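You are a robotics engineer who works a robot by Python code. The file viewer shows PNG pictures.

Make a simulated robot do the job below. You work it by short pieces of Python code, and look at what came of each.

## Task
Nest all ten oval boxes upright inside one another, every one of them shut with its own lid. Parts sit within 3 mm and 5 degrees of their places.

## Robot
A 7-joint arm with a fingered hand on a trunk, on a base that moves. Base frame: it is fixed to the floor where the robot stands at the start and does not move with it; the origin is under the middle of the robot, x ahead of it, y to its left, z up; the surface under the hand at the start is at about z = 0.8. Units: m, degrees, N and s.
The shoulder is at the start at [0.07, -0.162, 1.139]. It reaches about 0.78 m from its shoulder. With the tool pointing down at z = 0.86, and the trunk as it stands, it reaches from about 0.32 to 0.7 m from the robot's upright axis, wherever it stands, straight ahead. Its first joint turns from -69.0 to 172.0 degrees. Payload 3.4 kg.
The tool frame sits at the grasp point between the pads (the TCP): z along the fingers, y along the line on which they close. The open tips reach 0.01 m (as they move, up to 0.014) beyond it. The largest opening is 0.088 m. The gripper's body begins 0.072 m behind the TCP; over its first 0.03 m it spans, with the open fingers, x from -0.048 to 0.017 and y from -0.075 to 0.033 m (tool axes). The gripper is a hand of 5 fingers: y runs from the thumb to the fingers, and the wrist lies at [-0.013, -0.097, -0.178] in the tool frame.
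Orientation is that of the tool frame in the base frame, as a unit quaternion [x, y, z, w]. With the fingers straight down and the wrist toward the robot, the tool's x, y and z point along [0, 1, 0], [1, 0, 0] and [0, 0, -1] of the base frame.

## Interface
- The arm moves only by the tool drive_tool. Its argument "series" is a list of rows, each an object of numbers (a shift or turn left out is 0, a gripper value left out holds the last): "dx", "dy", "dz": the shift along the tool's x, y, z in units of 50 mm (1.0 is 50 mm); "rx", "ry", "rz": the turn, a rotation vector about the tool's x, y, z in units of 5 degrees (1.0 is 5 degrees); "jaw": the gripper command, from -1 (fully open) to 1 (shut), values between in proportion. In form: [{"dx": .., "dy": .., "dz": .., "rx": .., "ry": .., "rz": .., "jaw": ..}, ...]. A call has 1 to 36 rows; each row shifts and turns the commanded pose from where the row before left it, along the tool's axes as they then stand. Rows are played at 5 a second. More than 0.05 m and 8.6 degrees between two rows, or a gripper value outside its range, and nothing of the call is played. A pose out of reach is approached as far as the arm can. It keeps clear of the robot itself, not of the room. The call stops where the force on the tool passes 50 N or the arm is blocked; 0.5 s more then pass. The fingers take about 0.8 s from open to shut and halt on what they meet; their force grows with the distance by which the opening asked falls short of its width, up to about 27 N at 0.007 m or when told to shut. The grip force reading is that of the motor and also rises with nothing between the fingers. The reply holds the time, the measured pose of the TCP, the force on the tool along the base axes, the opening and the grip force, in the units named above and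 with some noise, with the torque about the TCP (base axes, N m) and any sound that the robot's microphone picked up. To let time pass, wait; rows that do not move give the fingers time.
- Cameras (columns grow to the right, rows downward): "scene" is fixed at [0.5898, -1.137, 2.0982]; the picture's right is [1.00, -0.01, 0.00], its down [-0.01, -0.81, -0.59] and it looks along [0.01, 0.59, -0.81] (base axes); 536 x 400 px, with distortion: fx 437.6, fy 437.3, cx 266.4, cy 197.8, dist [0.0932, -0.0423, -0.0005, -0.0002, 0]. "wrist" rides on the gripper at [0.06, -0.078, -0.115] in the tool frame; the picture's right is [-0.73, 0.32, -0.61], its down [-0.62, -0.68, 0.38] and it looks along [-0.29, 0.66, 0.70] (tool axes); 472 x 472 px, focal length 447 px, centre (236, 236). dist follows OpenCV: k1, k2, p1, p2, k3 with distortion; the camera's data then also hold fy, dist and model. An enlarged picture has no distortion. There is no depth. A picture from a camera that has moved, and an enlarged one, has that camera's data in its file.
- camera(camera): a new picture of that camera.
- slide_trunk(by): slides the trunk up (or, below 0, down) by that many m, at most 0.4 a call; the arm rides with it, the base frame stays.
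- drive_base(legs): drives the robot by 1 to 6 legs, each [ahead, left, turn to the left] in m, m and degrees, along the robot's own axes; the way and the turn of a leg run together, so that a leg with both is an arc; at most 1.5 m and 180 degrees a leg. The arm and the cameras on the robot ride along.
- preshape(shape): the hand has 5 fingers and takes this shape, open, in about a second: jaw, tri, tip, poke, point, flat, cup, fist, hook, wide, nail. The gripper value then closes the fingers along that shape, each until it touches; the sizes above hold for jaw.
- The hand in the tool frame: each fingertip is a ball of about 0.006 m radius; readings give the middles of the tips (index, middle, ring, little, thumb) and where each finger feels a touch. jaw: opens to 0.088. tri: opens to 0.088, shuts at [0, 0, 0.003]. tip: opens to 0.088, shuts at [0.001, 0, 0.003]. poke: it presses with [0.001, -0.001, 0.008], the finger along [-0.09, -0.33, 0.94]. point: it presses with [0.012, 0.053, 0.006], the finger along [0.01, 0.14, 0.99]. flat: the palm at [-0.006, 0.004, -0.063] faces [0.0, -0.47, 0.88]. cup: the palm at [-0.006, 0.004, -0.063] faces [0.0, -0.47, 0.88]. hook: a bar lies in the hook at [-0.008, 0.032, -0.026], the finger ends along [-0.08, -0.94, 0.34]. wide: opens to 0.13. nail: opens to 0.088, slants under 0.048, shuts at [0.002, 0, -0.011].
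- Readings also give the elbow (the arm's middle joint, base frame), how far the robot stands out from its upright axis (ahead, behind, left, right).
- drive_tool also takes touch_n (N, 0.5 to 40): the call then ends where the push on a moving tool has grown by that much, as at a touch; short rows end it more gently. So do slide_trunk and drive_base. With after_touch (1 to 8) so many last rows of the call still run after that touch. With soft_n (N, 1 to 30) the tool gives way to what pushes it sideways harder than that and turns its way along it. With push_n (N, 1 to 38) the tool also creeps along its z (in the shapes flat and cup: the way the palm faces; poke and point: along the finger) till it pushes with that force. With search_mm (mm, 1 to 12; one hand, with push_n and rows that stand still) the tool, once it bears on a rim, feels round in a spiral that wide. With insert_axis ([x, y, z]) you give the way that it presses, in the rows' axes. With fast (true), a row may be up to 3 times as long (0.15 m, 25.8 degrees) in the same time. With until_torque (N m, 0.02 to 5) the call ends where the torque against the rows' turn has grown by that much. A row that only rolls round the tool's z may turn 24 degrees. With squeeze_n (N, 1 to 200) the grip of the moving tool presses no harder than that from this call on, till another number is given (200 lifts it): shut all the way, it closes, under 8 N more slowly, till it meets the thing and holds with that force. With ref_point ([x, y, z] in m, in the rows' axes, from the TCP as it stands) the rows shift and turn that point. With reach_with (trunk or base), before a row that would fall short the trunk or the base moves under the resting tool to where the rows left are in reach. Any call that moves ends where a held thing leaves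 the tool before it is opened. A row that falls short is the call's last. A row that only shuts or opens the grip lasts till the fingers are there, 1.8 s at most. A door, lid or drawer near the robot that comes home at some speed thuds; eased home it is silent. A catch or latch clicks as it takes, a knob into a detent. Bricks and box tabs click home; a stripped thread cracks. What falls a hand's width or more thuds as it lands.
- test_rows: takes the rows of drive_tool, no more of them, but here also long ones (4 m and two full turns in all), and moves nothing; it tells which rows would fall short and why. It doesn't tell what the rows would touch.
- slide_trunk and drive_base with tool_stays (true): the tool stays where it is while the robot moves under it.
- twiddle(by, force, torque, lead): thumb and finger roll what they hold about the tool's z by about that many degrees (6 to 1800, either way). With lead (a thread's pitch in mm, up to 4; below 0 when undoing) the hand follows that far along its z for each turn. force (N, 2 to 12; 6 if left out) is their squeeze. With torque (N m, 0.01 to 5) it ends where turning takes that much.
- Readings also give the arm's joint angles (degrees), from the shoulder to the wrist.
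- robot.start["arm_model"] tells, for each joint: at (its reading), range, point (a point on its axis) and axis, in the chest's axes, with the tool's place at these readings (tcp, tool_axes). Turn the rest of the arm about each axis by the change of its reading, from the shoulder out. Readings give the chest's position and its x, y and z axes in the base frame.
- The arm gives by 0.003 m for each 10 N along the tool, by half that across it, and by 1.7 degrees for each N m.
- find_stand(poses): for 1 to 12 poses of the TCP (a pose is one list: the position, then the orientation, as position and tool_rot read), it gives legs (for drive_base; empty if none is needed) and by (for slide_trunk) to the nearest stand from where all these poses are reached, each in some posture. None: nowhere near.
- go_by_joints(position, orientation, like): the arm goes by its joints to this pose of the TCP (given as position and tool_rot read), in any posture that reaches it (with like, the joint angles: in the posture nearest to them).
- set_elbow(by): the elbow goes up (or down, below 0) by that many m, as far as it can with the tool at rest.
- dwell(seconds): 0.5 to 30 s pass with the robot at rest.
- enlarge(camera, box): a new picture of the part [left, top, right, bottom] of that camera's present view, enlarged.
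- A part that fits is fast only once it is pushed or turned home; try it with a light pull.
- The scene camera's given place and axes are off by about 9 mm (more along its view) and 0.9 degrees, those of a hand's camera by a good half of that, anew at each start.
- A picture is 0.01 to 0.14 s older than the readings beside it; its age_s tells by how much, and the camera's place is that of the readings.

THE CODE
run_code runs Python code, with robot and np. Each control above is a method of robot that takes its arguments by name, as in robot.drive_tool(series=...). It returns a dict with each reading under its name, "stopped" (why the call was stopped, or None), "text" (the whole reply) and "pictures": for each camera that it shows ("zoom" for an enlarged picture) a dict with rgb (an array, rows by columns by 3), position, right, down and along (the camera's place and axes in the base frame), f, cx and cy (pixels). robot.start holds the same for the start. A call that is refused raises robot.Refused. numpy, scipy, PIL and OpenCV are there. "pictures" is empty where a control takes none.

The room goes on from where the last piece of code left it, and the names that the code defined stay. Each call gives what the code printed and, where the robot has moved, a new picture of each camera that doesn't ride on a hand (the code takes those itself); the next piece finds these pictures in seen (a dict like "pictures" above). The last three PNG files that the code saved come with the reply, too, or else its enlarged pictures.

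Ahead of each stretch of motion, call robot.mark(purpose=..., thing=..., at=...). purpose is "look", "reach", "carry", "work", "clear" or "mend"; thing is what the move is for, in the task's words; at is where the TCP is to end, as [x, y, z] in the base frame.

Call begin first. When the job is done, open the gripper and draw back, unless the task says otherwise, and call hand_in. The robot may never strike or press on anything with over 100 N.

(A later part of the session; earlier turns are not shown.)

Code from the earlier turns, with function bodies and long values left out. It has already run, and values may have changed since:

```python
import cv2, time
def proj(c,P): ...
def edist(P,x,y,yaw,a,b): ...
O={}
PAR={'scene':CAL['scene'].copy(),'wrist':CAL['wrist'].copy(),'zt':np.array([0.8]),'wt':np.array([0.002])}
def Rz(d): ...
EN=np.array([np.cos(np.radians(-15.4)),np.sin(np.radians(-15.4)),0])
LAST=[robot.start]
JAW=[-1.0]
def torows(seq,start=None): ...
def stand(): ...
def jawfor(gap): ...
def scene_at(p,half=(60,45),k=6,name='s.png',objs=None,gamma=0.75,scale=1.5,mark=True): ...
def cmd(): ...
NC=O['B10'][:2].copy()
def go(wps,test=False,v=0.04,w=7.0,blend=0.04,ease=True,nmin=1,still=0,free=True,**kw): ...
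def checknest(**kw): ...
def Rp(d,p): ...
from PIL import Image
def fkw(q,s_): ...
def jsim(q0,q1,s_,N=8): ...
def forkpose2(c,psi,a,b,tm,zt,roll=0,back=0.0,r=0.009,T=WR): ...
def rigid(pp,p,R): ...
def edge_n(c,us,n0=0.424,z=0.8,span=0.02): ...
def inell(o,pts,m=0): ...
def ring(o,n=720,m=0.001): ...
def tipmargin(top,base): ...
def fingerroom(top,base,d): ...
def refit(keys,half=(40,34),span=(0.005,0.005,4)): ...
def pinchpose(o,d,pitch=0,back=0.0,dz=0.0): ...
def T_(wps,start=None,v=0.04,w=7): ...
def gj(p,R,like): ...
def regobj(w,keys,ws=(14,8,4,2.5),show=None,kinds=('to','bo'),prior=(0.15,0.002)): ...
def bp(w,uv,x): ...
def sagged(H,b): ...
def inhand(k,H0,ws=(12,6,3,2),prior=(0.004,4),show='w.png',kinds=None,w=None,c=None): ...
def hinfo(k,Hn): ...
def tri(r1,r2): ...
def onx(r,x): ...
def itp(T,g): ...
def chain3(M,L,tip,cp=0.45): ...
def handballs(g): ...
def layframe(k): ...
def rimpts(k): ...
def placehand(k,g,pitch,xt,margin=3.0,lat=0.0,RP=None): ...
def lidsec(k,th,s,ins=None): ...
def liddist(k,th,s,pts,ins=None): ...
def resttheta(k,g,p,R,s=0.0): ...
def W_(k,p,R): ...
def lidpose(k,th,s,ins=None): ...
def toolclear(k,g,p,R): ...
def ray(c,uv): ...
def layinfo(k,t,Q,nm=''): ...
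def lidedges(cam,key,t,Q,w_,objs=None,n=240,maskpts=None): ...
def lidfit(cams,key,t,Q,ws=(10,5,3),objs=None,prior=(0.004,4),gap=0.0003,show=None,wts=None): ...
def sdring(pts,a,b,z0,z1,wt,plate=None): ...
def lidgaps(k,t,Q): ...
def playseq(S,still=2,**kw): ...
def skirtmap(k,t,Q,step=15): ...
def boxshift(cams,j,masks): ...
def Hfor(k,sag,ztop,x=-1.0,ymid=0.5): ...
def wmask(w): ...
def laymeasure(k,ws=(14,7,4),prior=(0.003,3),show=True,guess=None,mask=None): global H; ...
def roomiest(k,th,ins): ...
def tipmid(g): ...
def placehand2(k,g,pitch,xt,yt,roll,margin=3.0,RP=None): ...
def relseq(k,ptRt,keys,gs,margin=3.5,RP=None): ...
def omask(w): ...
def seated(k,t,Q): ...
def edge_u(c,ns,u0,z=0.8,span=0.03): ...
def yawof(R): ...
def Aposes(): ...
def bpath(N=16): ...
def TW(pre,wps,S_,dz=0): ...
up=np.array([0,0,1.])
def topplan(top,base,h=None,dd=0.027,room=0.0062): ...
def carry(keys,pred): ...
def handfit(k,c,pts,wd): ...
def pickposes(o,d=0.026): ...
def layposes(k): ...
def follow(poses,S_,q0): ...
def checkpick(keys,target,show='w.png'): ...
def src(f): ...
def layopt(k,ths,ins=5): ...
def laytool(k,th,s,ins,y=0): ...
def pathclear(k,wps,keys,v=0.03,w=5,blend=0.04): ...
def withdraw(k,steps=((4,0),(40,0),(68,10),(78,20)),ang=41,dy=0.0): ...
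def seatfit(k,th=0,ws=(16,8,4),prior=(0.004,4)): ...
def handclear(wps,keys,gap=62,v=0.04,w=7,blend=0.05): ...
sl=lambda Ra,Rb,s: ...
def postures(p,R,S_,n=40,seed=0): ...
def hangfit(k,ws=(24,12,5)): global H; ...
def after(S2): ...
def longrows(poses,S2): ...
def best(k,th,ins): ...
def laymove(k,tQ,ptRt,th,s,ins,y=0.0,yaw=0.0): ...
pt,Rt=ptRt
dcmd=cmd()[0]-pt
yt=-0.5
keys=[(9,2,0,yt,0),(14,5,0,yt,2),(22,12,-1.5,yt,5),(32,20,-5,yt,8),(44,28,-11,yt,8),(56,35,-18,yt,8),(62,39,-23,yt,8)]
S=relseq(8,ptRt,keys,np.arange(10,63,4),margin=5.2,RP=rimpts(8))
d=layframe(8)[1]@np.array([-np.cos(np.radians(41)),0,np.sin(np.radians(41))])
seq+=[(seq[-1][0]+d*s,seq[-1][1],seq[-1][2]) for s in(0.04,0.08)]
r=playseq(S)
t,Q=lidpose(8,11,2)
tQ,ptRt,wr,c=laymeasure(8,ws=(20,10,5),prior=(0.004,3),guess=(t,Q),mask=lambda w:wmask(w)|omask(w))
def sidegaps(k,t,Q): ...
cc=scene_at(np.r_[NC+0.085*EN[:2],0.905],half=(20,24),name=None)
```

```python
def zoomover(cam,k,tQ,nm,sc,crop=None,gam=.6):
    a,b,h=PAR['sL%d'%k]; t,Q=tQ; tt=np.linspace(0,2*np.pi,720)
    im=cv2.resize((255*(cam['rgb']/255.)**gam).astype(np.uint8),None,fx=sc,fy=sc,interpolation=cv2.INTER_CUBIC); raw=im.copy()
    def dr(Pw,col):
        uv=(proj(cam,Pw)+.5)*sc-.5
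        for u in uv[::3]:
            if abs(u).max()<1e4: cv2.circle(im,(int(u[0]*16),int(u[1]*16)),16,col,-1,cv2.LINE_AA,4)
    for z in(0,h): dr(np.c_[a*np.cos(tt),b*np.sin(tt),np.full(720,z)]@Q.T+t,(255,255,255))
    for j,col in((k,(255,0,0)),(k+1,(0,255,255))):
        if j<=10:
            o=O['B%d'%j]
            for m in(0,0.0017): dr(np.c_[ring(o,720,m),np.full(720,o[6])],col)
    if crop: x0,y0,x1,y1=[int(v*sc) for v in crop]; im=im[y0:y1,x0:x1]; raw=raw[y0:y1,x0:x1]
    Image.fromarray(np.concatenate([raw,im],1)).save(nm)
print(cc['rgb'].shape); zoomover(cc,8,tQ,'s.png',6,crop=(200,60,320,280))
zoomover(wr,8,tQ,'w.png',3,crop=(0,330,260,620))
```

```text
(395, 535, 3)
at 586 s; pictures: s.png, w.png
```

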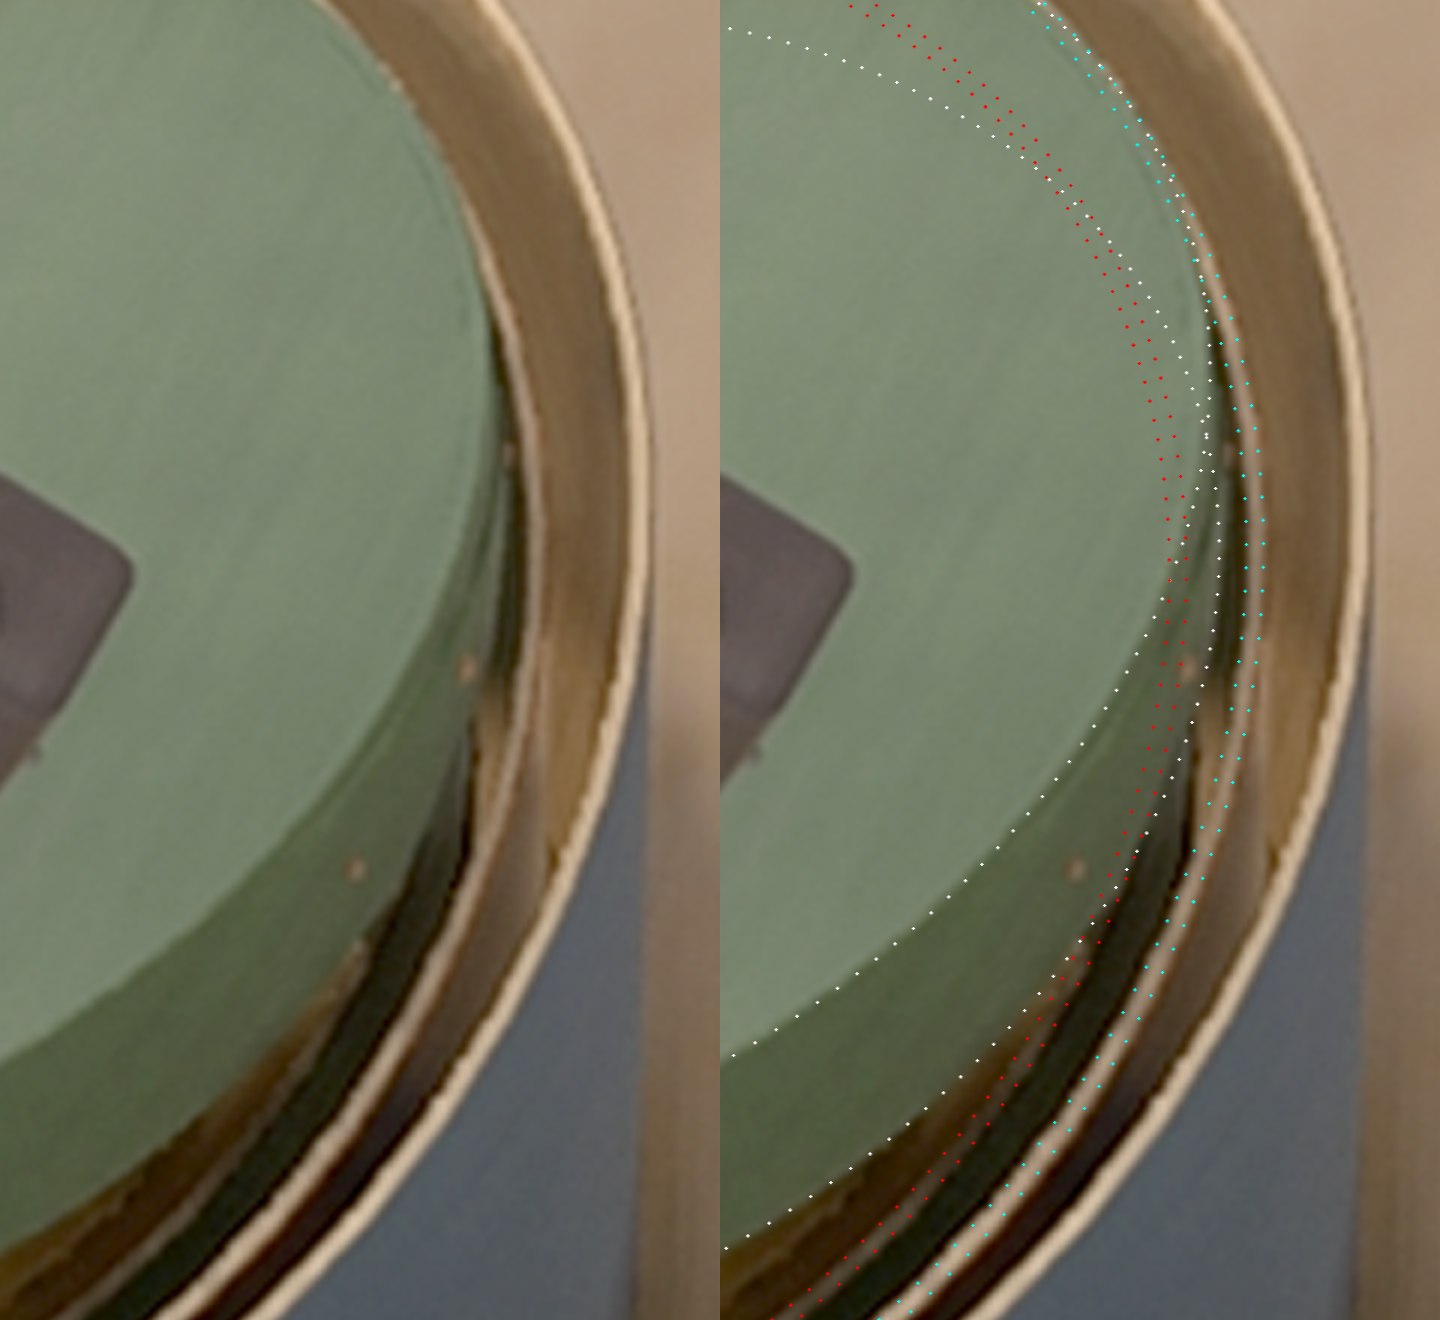

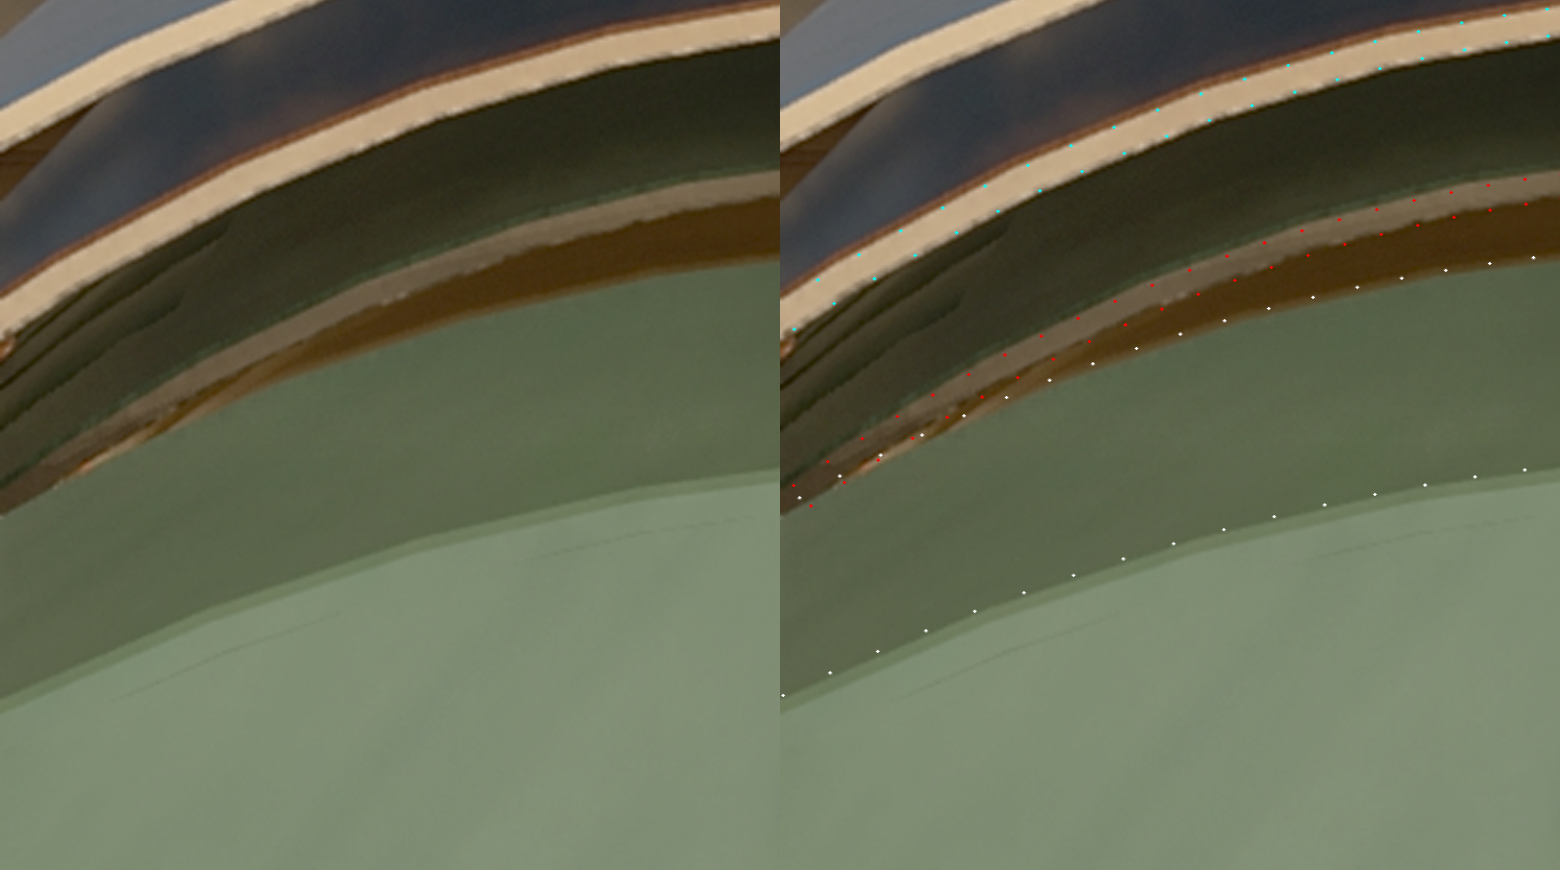

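```python
F=layframe(8)[1]; p0,R0=cmd(); tg=p0-F[:,1]*0.0038+0.0005*up; print(toolclear(8,62,ptRt[0]+tg-p0,ptRt[1]))
robot.mark(purpose='work',thing='lid 8',at=[float(x) for x in tg])
r=go([(tg,R0)],v=0.002,still=2,free=False)
tQ,ptRt,wr,c=laymeasure(8,ws=(16,8,4),prior=(0.004,3),guess=tQ,mask=lambda w:wmask(w)|omask(w))
```

```text
(5.1, 1)
t 587.3 stop None p [0.5159, -0.2088, 0.9454] yaw -120.1 zaxis [ 0.228  0.742 -0.63 ] F [-0.7, -0.4, -1.0] T [0.03, 0.02, 0.01] gap 0.062 ff 0.1
   q [69.3, 16.2, -86.6, 62.5, -93.1, 71.3, -37.6] base [-0.0239, -0.0956, -14.8] chest [-0.0229, -0.0948, 1.3004] {'mean force': [0.09, -0.01, -0.58], "joints allow a turn about the tool's z of": [30.0, -180.0]}
   rows 6 err mm [ 0.7  0.1 -1.3] deg [ 0.02  0.21 -0.02]
reg deg [-0.05 -0.05 -0.01] mm [ 0.9 -0.9 -0.6] inl 119 / 121
lidfit [('s', 'far', 82, -0.1, 0.3), ('s', 'in', 73, -0.4, 0.4), ('s', 'bo', 60, 0.5, 0.8), ('w', 'far', 14, 0.1, 0.2), ('w', 'in', 29, 0.2, 1.1), ('w', 'bo', 30, -0.1, 0.4)] gap [-0.3  0.3  0.3]
guess tilt 10.7 roll -5.6 yaw 1.5 | far corner s 1.8 y 3.7 over rim -18.3 | near bottom x -109.3 y -1.9 z 924.3
both tilt 10.8 roll -5.5 yaw 1.3 | far corner s 1.3 y 3.0 over rim -18.1 | near bottom x -109.7 y -2.0 z 924.8
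in hand: apex top [ -8.7  16.9 -19. ] sag -27.8 yaw -5.8 roll -13.0
true-cmd [-0.8 -0.9 -0. ] hand clear (5.6, 1) [('B8', 0.0, [99.0, 32.0, 901.0]), ('B9', 1.4, [112.0, -18.0, 908.0])]
at 587 s; pictures: scene, s.png, w.png
```

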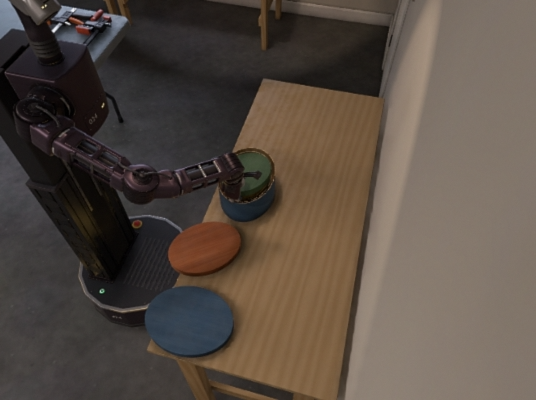

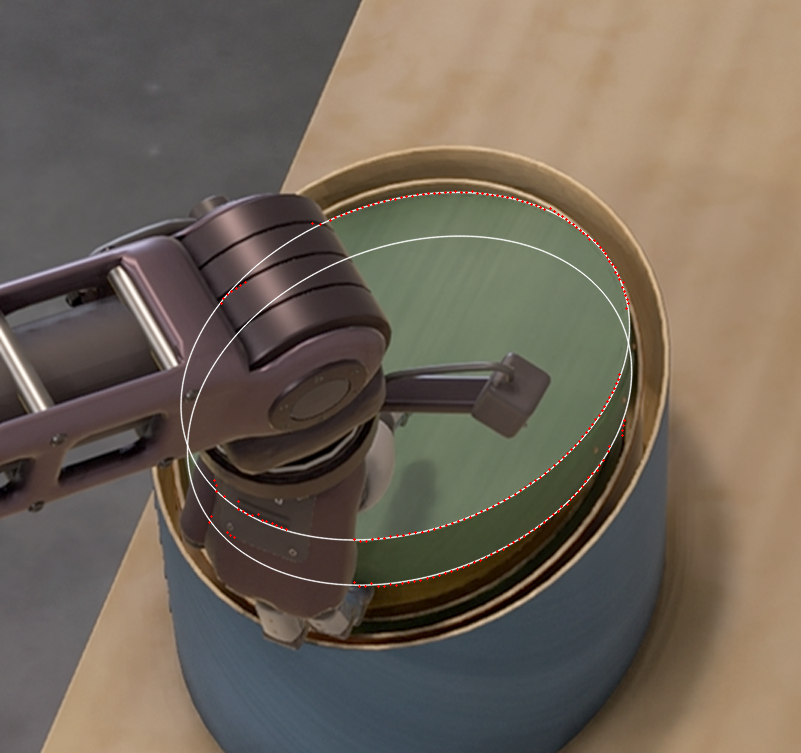

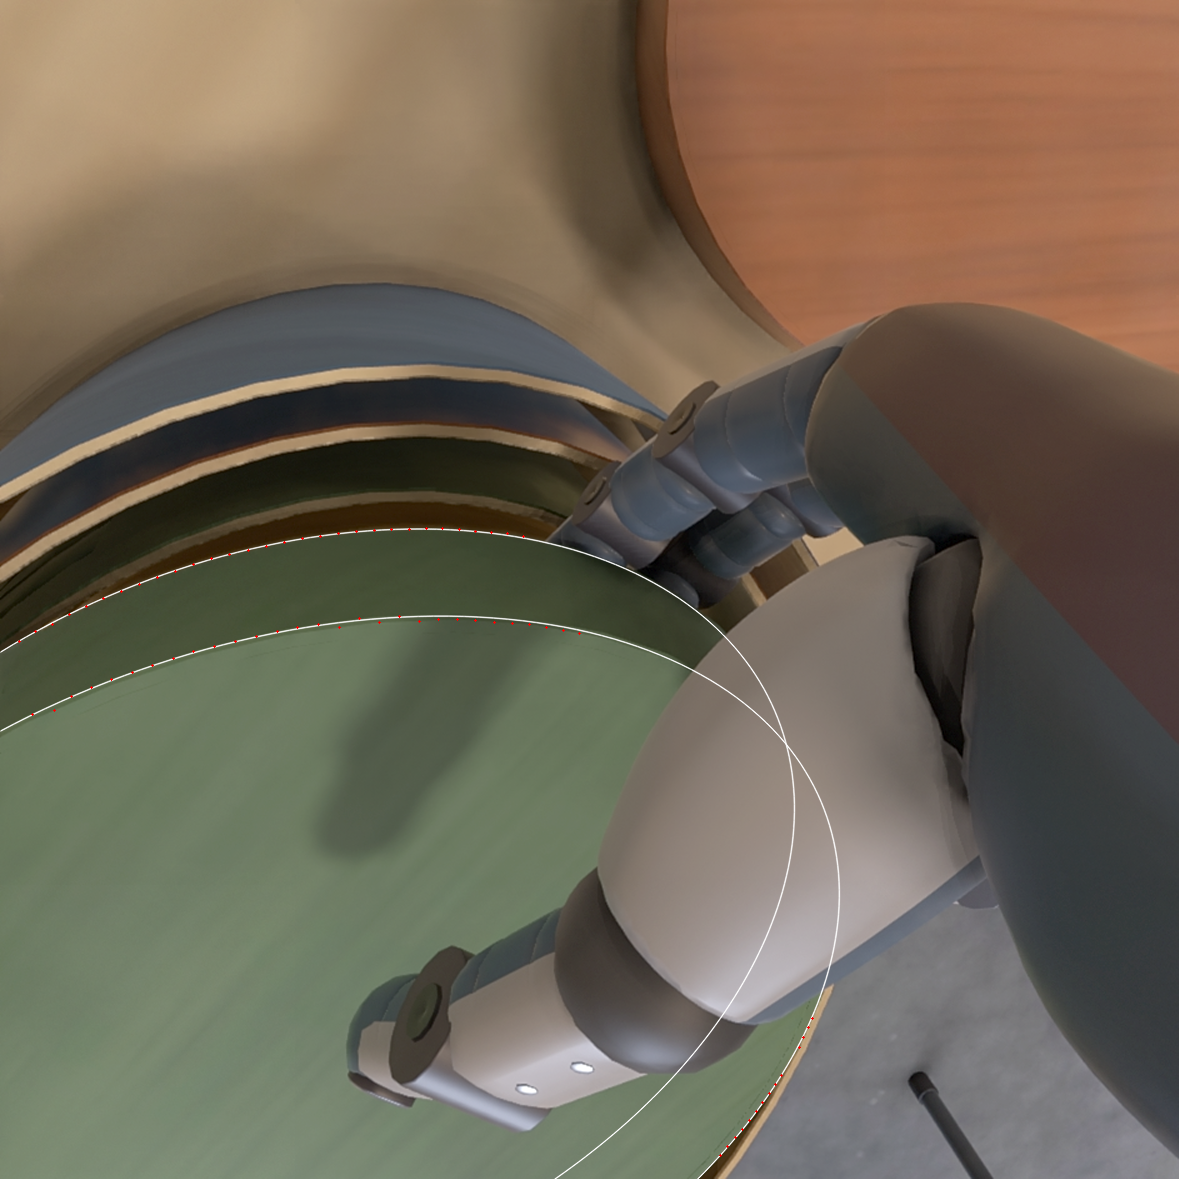

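```python
dcmd=cmd()[0]-ptRt[0]
r=withdraw(8,dy=-1.0)
tb,Qb=seatfit(8,prior=(0.004,4),ws=(24,12,6,4))
```

```text
[(6.0, 1), (20.6, 0), (54.1, 0), (72.3, 0)]
t 588.7 stop None p [0.498, -0.2674, 1.0194] yaw -120.1 zaxis [ 0.228  0.742 -0.63 ] F [-0.3, 0.3, 0.5] T [-0.01, 0.02, 0.0] gap 0.062 ff 0.1
   q [83.0, 27.8, -97.3, 75.1, -79.9, 70.6, -37.0] base [-0.0239, -0.0956, -14.7] chest [-0.0237, -0.0955, 1.3018] {'mean force': [-0.44, 0.06, 0.5], "joints allow a turn about the tool's z of": [30.0, -190.0]}
None []
reg deg [-0.05  0.    0.01] mm [-0.3 -0.4 -0.5] inl 90 / 91
lidfit [('s', 'far', 91, 0.0, 0.1), ('s', 'in', 50, -0.0, 0.2), ('w', 'far', 6, 0.1, 0.2), ('w', 'in', 50, -0.2, 0.7)] gap [-0.2  0.   0.1]
fit tilt 0.1 roll -0.5 yaw 0.5 | far corner s 1.8 y 1.5 over rim -19.2 | near bottom x -113.2 y -0.5 z 882.6
centre off (along,left) [-0.9  0.5] top 0.9046, seated 0.9047
at 589 s; pictures: scene, s.png, w.png
```

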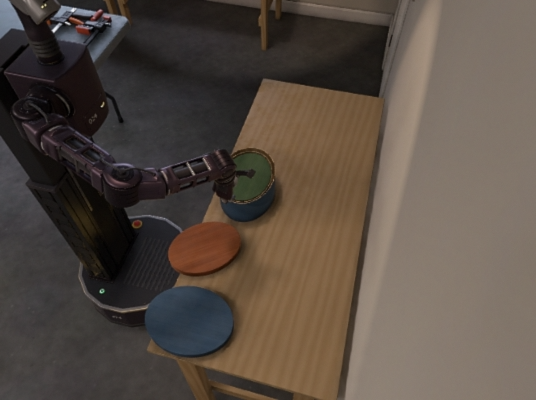

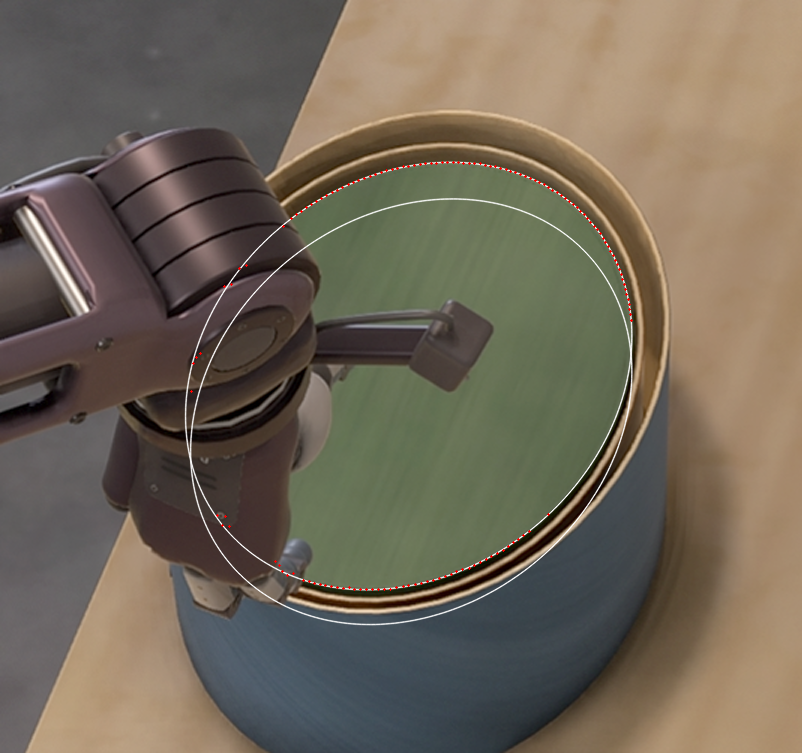

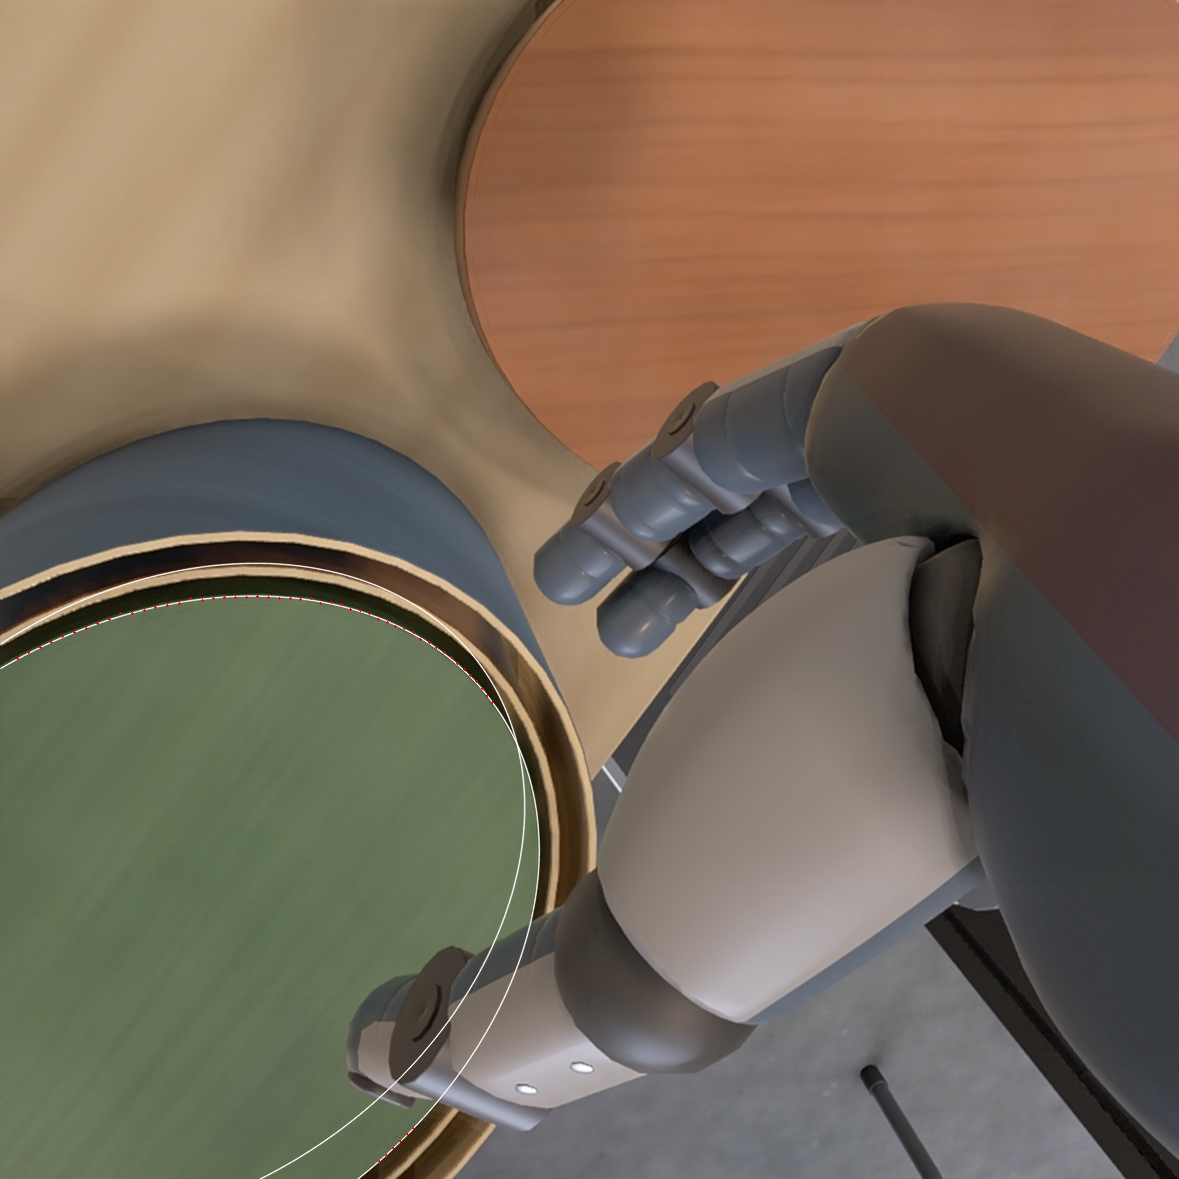

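```python
seated(8,tb,Qb); NE=0.4235
refit(['L9'],half=(46,36)); print(O['L9'],[(d,round(fingerroom(O['L9'],None,d)*1e3,1)) for d in(0.024,0.026,0.028,0.03)])
P9=pickposes(O['L9'],0.026); pk,Rk=P9[1]; pk0=P9[0][0]; p0,R0=cmd(); qn=np.array(LAST[0]['joint angles'])
for g in(66,54,36,10):
    B=handballs(g); q=B[:,:3]/1e3@Rk.T+pk; dh=np.maximum(NE-q@EN,0); dz=np.maximum(q[:,2]-0.8,0); d=np.hypot(dh,dz)-B[:,3]/1e3; print(g,round(d.min()*1e3,1),int(B[d.argmin(),4]))
print(pk0,pk)
for pm_,f,pit in(([0.33,-0.38,0.96],0.65,10),([0.34,-0.40,0.96],0.6,8),([0.30,-0.38,0.95],0.65,8)):
    wps=[(np.array(pm_),Rp(73+f*(23.5-73),pit),JAW[0]),(pk0+[0.0,0.0,0.05],Rk,JAW[0]),(pk0,Rk,jawfor(0.066))]
    go(wps+P9[1:],test=True,blend=0.06); print(handclear(wps,['B10','L9','L10'],blend=0.06),follow([(p0,R0)]+[w[:2] for w in wps]+P9[1:],stand(),qn))
```

```text
['B10', 'B9', 'L8']
L9 score 69.0/180 along -268.7 far -75.9 yaw -52.4 ztop 0.8242
L9 score 69.0/180 along -268.7 far -75.9 yaw -52.5 ztop 0.8242
L9 score 69.0/180 along -268.7 far -75.8 yaw -52.4 ztop 0.8242
== L9 n 0.4737 u -0.2543 yaw 23.5; off plan -0.3 -0.3 mm -0.0 deg
[ 0.3891553  -0.37099462 23.52486058  0.12353972  0.09474568  0.80001235  0.82415246] [(0.024, np.float64(16.8)), (0.026, np.float64(15.3)), (0.028, np.float64(13.7)), (0.03, np.float64(12.2))]
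66 15.3 0
54 15.1 0
36 15.1 0
10 19.7 0
[ 0.23318881 -0.43998192  0.82545246] [ 0.29737089 -0.41204163  0.82245246]
17 every row is in reach
[72, 80, 95, 116, 108, 95, 79, 61, 41, 29, 37, 38, 39] ([15, 30, 43, 50, 56, 39], array([ 13.,  71., -70., 105., -79.,  -9., -49.]))
17 every row is in reach
[73, 82, 99, 119, 108, 95, 79, 60, 40, 29, 37, 38, 39] ([15, 36, 33, 38, 54, 39], array([ -1.,  68., -52., 105., -64.,  -3., -68.]))
16 every row is in reach
[72, 79, 95, 116, 105, 92, 78, 60, 43, 31, 37, 38, 39] ([15, 28, 43, 50, 56, 39], array([ 13.,  71., -70., 105., -79.,  -9., -49.]))
at 589 s; pictures: scene, s.png
```

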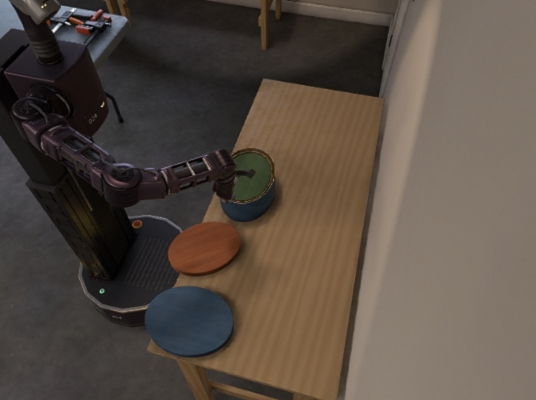

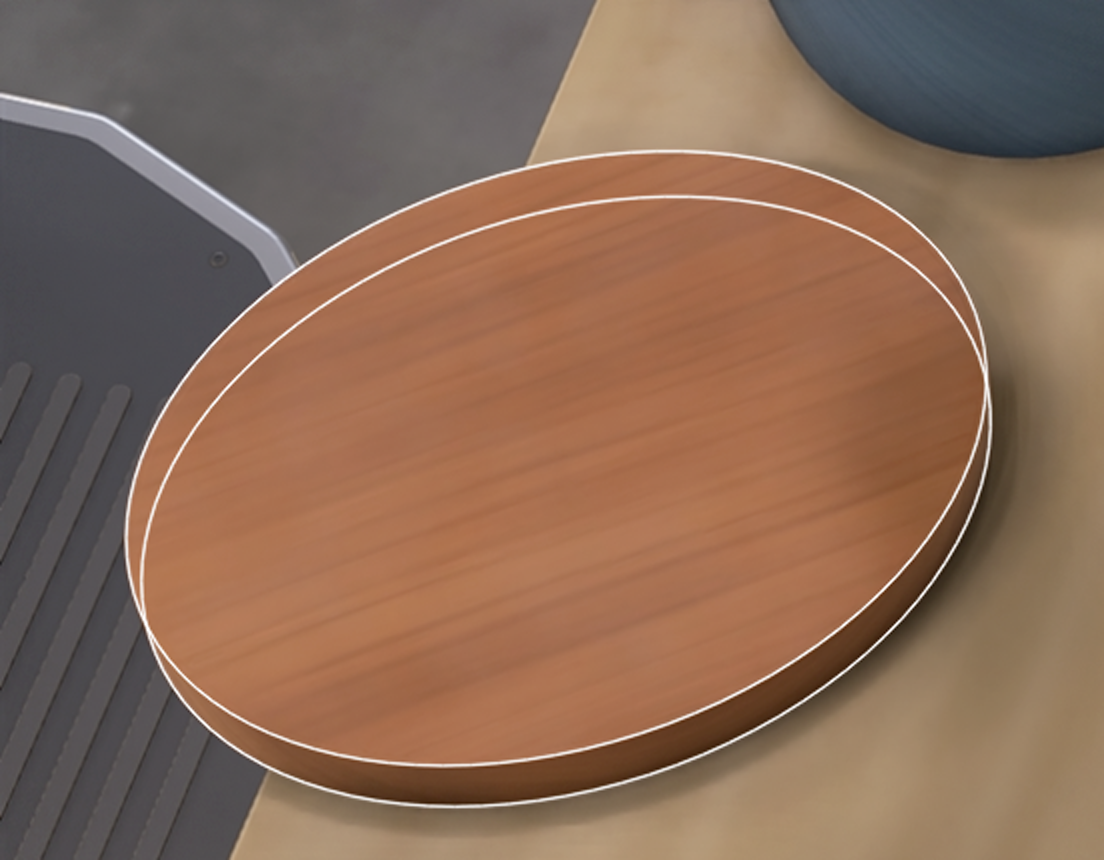

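```python
def pickposes2(o,d,pit):
    pk,Rk=pinchpose(o,d,pitch=pit); return [(pinchpose(o,d,pitch=pit,back=0.07,dz=0.002)[0],Rk),(pk,Rk),(pk+0.07*up,Rk)]
def lidhand(o,p,R,g):
    B=handballs(g); q=B[:,:3]/1e3@R.T+p; d=sdring((q-np.r_[o[:2],0])@Rz(o[2]),o[3],o[4],o[5],o[6],0.0018,0.0034)-B[:,3]/1e3
    dt=np.hypot(np.maximum(NE-q@EN,0),np.maximum(q[:,2]-0.8,0))-B[:,3]/1e3
    return [round(float(d[B[:,4]==j].min()*1e3),1) for j in np.unique(B[:,4])],round(float(dt.min()*1e3),1)
P9=pickposes2(O['L9'],0.0255,-9); pk,Rk=P9[1]; pk0=P9[0][0]
for s in(0.3,0.5,0.7,0.85,1): print(s,lidhand(O['L9'],pk0+s*(pk-pk0),Rk,66-s*8))
for g in(44,30,16,4): print('g',g,lidhand(O['L9'],pk,Rk,g))
wps=[(np.array([0.31,-0.385,0.955]),Rp(73+0.65*(23.5-73),5),JAW[0]),(pk0+[-0.005,0.0,0.05],Rk,JAW[0]),(pk0,Rk,jawfor(0.066))]
go(wps+P9[1:],test=True,blend=0.06); print(handclear(wps,['B10','L9','L10'],blend=0.06),follow([(p0,R0)]+[w[:2] for w in wps]+P9[1:]+[(layposes(9)[0][0],Rp(75.5,-5))],stand(),qn))
```

```text
0.3 ([17.2, 16.3, 76.2, 48.7, 41.8], 48.9)
0.5 ([9.3, 8.0, 62.3, 34.9, 32.9], 38.1)
0.7 ([10.0, 9.5, 48.5, 21.2, 27.2], 27.3)
0.85 ([11.7, 14.5, 38.3, 11.0, 23.7], 19.2)
1 ([12.6, 17.5, 28.1, 0.8, 19.4], 11.1)
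g 44 ([9.6, 13.7, 28.1, 0.8, 15.9], 11.9)
g 30 ([5.6, 9.7, 28.1, 0.8, 11.4], 12.8)
g 16 ([0.7, 5.5, 28.1, 0.8, 3.6], 16.5)
g 4 ([-4.2, -0.6, 28.1, 0.8, -3.4], 21.6)
17 every row is in reach
[72, 79, 95, 116, 107, 95, 80, 61, 42, 29, 34, 33, 34] ([15, 31, 31, 39, 45, 42, 21], array([ 52.,  29., -62.,  67., -66.,  60., -78.]))
at 589 s; pictures: scene
```

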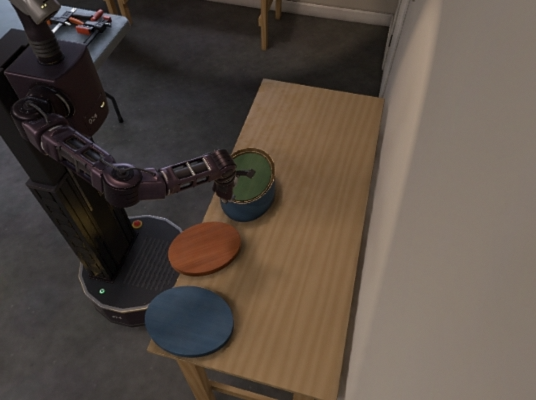

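```python
def skirtgap(k,Hh,g=7.5):
    a,b,h=PAR['sL%d'%k]; B=handballs(g); q=(B[:,:3]/1e3-Hh[0])@Hh[1]; d=sdring(q,a,b,0,h-0.006,0.0018)-B[:,3]/1e3
    return [round(float(d[B[:,4]==j].min()*1e3),1) for j in(0,1,3)]
print('L8 held',skirtgap(8,Hfor(8,11.6,-25,x=0)),'L8 at pick',skirtgap(8,Hfor(8,1,-26.5)),'L7 held',skirtgap(7,Hfor(7,7.4,-26.5)),'L6 held',skirtgap(6,Hfor(6,6.3,-25)))
for k in(9,10):
    for sg in(6,9,12,15,18): print(k,sg,[(z,skirtgap(k,Hfor(k,sg,z))) for z in(-20,-22,-24,-26)])
```

```text
L8 held [0.8, 6.5, -1.7] L8 at pick [-4.1, 1.8, -0.5] L7 held [0.0, 5.9, -1.8] L6 held [-0.3, 5.3, 0.3]
9 6 [(-20, [-6.0, -0.8, 4.2]), (-22, [-5.1, 0.5, 2.3]), (-24, [-4.3, 1.6, 0.3]), (-26, [-3.3, 2.8, -1.6])]
9 9 [(-20, [-4.8, 0.7, 3.3]), (-22, [-3.6, 2.0, 1.4]), (-24, [-2.7, 3.2, -0.5]), (-26, [-1.6, 4.5, -2.4])]
9 12 [(-20, [-3.4, 2.2, 2.4]), (-22, [-2.2, 3.5, 0.5]), (-24, [-1.0, 4.9, -1.5]), (-26, [0.1, 6.2, -3.4])]
9 15 [(-20, [-1.9, 3.7, 1.4]), (-22, [-0.7, 5.1, -0.5]), (-24, [0.6, 6.5, -2.5]), (-26, [1.8, 7.9, -4.4])]
9 18 [(-20, [-0.4, 5.2, 0.3]), (-22, [0.9, 6.7, -1.6]), (-24, [2.3, 8.1, -3.5]), (-26, [3.5, 9.6, -5.5])]
10 6 [(-20, [-6.8, -1.4, 4.0]), (-22, [-5.6, -0.2, 2.1]), (-24, [-4.9, 1.0, 0.1]), (-26, [-4.0, 2.1, -1.8])]
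10 9 [(-20, [-5.5, 0.1, 3.1]), (-22, [-4.4, 1.3, 1.2]), (-24, [-3.2, 2.6, -0.8]), (-26, [-2.3, 3.8, -2.7])]
10 12 [(-20, [-4.0, 1.6, 2.2]), (-22, [-2.9, 2.9, 0.3]), (-24, [-1.6, 4.3, -1.7]), (-26, [-0.5, 5.6, -3.6])]
10 15 [(-20, [-2.5, 3.2, 1.2]), (-22, [-1.3, 4.5, -0.8]), (-24, [-0.0, 6.0, -2.7]), (-26, [1.2, 7.4, -4.6])]
10 18 [(-20, [-0.9, 4.7, 0.1]), (-22, [0.3, 6.1, -1.8]), (-24, [1.6, 7.7, -3.8]), (-26, [3.0, 9.1, -5.7])]
at 589 s; pictures: none, as the robot has not moved
```

```python
P9=pickposes2(O['L9'],0.0265,-10); pk,Rk=P9[1]; pk0=P9[0][0]
for s in(0.4,0.5,0.6,1): print(s,lidhand(O['L9'],pk0+s*(pk-pk0),Rk,66-s*8))
wps=[(np.array([0.31,-0.385,0.955]),Rp(73+0.65*(23.5-73),5),JAW[0]),(pk0+[-0.008,-0.002,0.05],Rk,JAW[0]),(pk0,Rk,jawfor(0.066))]
go(wps+P9[1:],test=True,blend=0.06)
robot.mark(purpose='reach',thing='lid 9',at=[float(x) for x in pk])
r=go(wps,blend=0.06,still=2)
checknest(); print(O['L8'])
pt,Rt=checkpick(['L9'],pk0)
```

```text
0.4 ([11.4, 10.3, 67.8, 40.5, 36.7], 42.2)
0.5 ([8.9, 7.6, 60.9, 33.6, 32.7], 36.8)
0.6 ([8.9, 7.6, 54.0, 26.8, 29.6], 31.4)
1 ([13.1, 18.2, 26.9, -0.5, 18.6], 9.8)
17 every row is in reach
t 593.0 stop None p [0.2333, -0.4404, 0.8252] yaw 23.2 zaxis [0.902 0.397 0.173] F [1.0, 0.6, -0.6] T [-0.02, 0.03, 0.02] gap 0.0663 ff 0.0
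   q [-24.0, 45.7, -18.0, 79.4, -23.1, 30.6, -132.3] base [-0.0239, -0.0955, -14.7] chest [-0.026, -0.0977, 1.3] {'mean force': [-0.22, -0.14, -0.1], "joints allow a turn about the tool's z of": [50.0, -40.0]}
   rows 15 err mm [-0.4 -0.6  1.3] deg [-0.11  0.01  0.21]
[361, 361] L8 along -1.5 far -0.5 mm yaw -3.1 ztop 0.9047 inl 181 / 181
B10 abs -0.1 0.1 yaw -0.1
B9 abs -1.6 -0.6 yaw -0.4  rel -1.5 -0.7 |1.7| yaw -0.3
L8 abs -1.5 -0.5 yaw -3.1  rel 0.0 0.2 |0.2| yaw -2.7
[ 0.52732091 -0.13002948 72.89250802  0.11230663  0.08550726  0.88243549  0.90472411]
reg deg [-0.08  0.19 -0.06] mm [ 1.4 -1.6  0.5] inl 117 / 119
true - target (tool axes) [ 0.7 -0.3  0.1] [-0.11  0.04 -0.01]
at 593 s; pictures: scene, s.png, w.png
```

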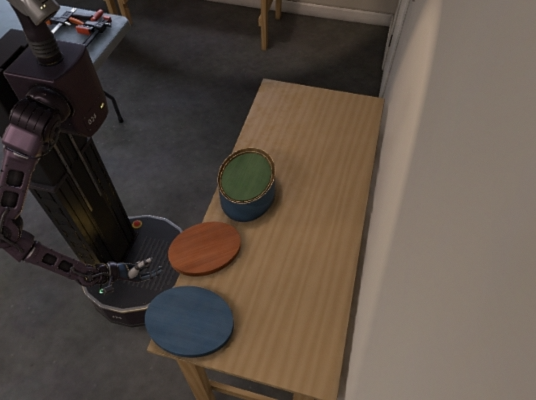

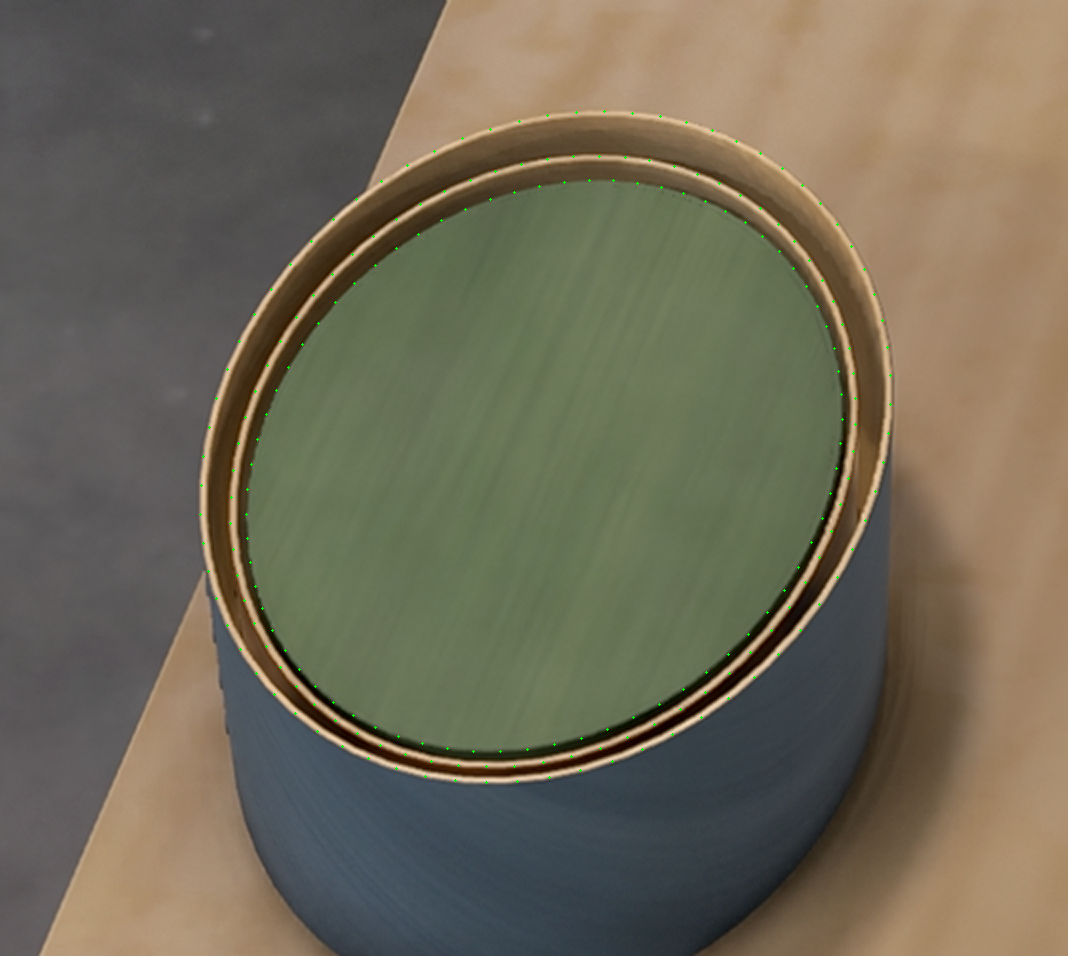

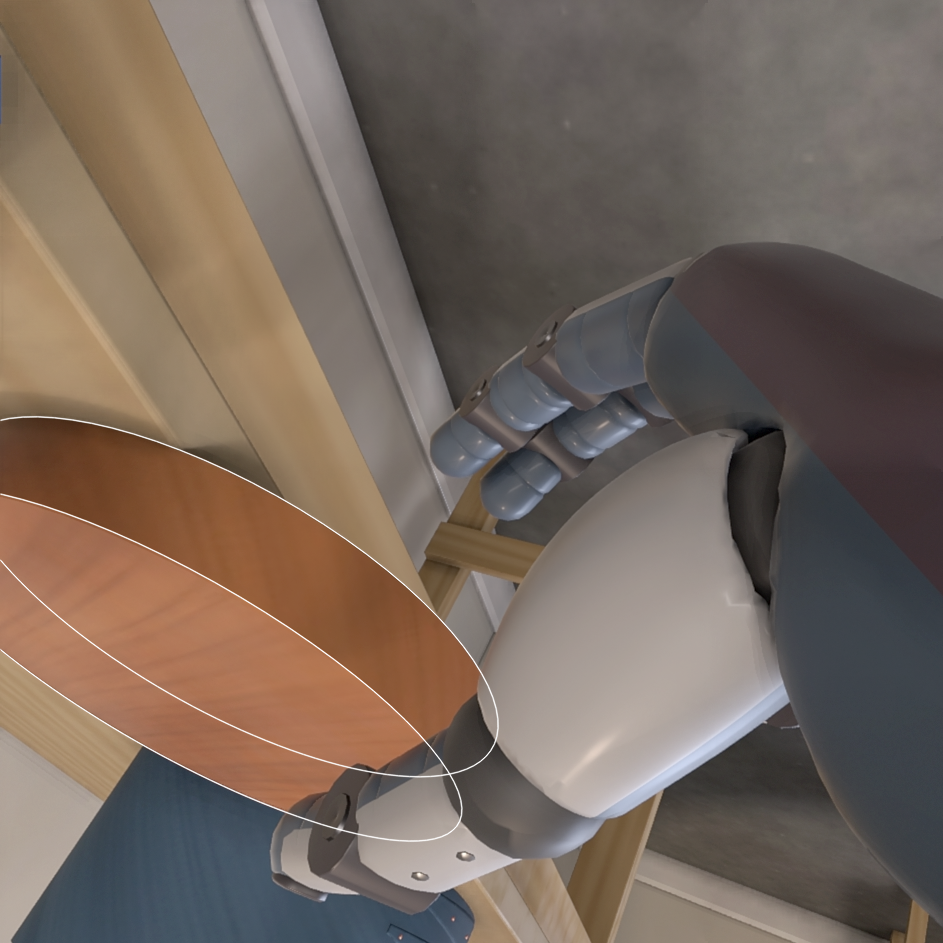

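```python
tgt=pk+(cmd()[0]-pt)*0.7
r=go([(tgt,Rk,jawfor(0.058))],v=0.014,still=2); print(r.get('touch'))
pt,Rt=checkpick(['L9'],pk)
```

```text
t 595.1 stop None p [0.298, -0.4116, 0.8218] yaw 23.4 zaxis [0.903 0.394 0.174] F [0.6, 0.1, 0.4] T [-0.02, 0.0, 0.02] gap 0.0584 ff 0.0
   q [-12.4, 43.4, -27.3, 79.3, -27.3, 22.6, -126.2] base [-0.0239, -0.0956, -14.8] chest [-0.0258, -0.0976, 1.3] {'mean force': [-0.29, -0.03, -0.02], "joints allow a turn about the tool's z of": [60.0, -40.0]}
   rows 10 err mm [ 0.5  0.1 -0.5] deg [-0.03 -0.02  0.04]
None
reg deg [0.04 0.1  0.  ] mm [ 0.2 -0.8  0.8] inl 110 / 114
true - target (tool axes) [0.3 0.3 0.2] [-0.11  0.06  0.12]
at 595 s; pictures: scene, w.png
```

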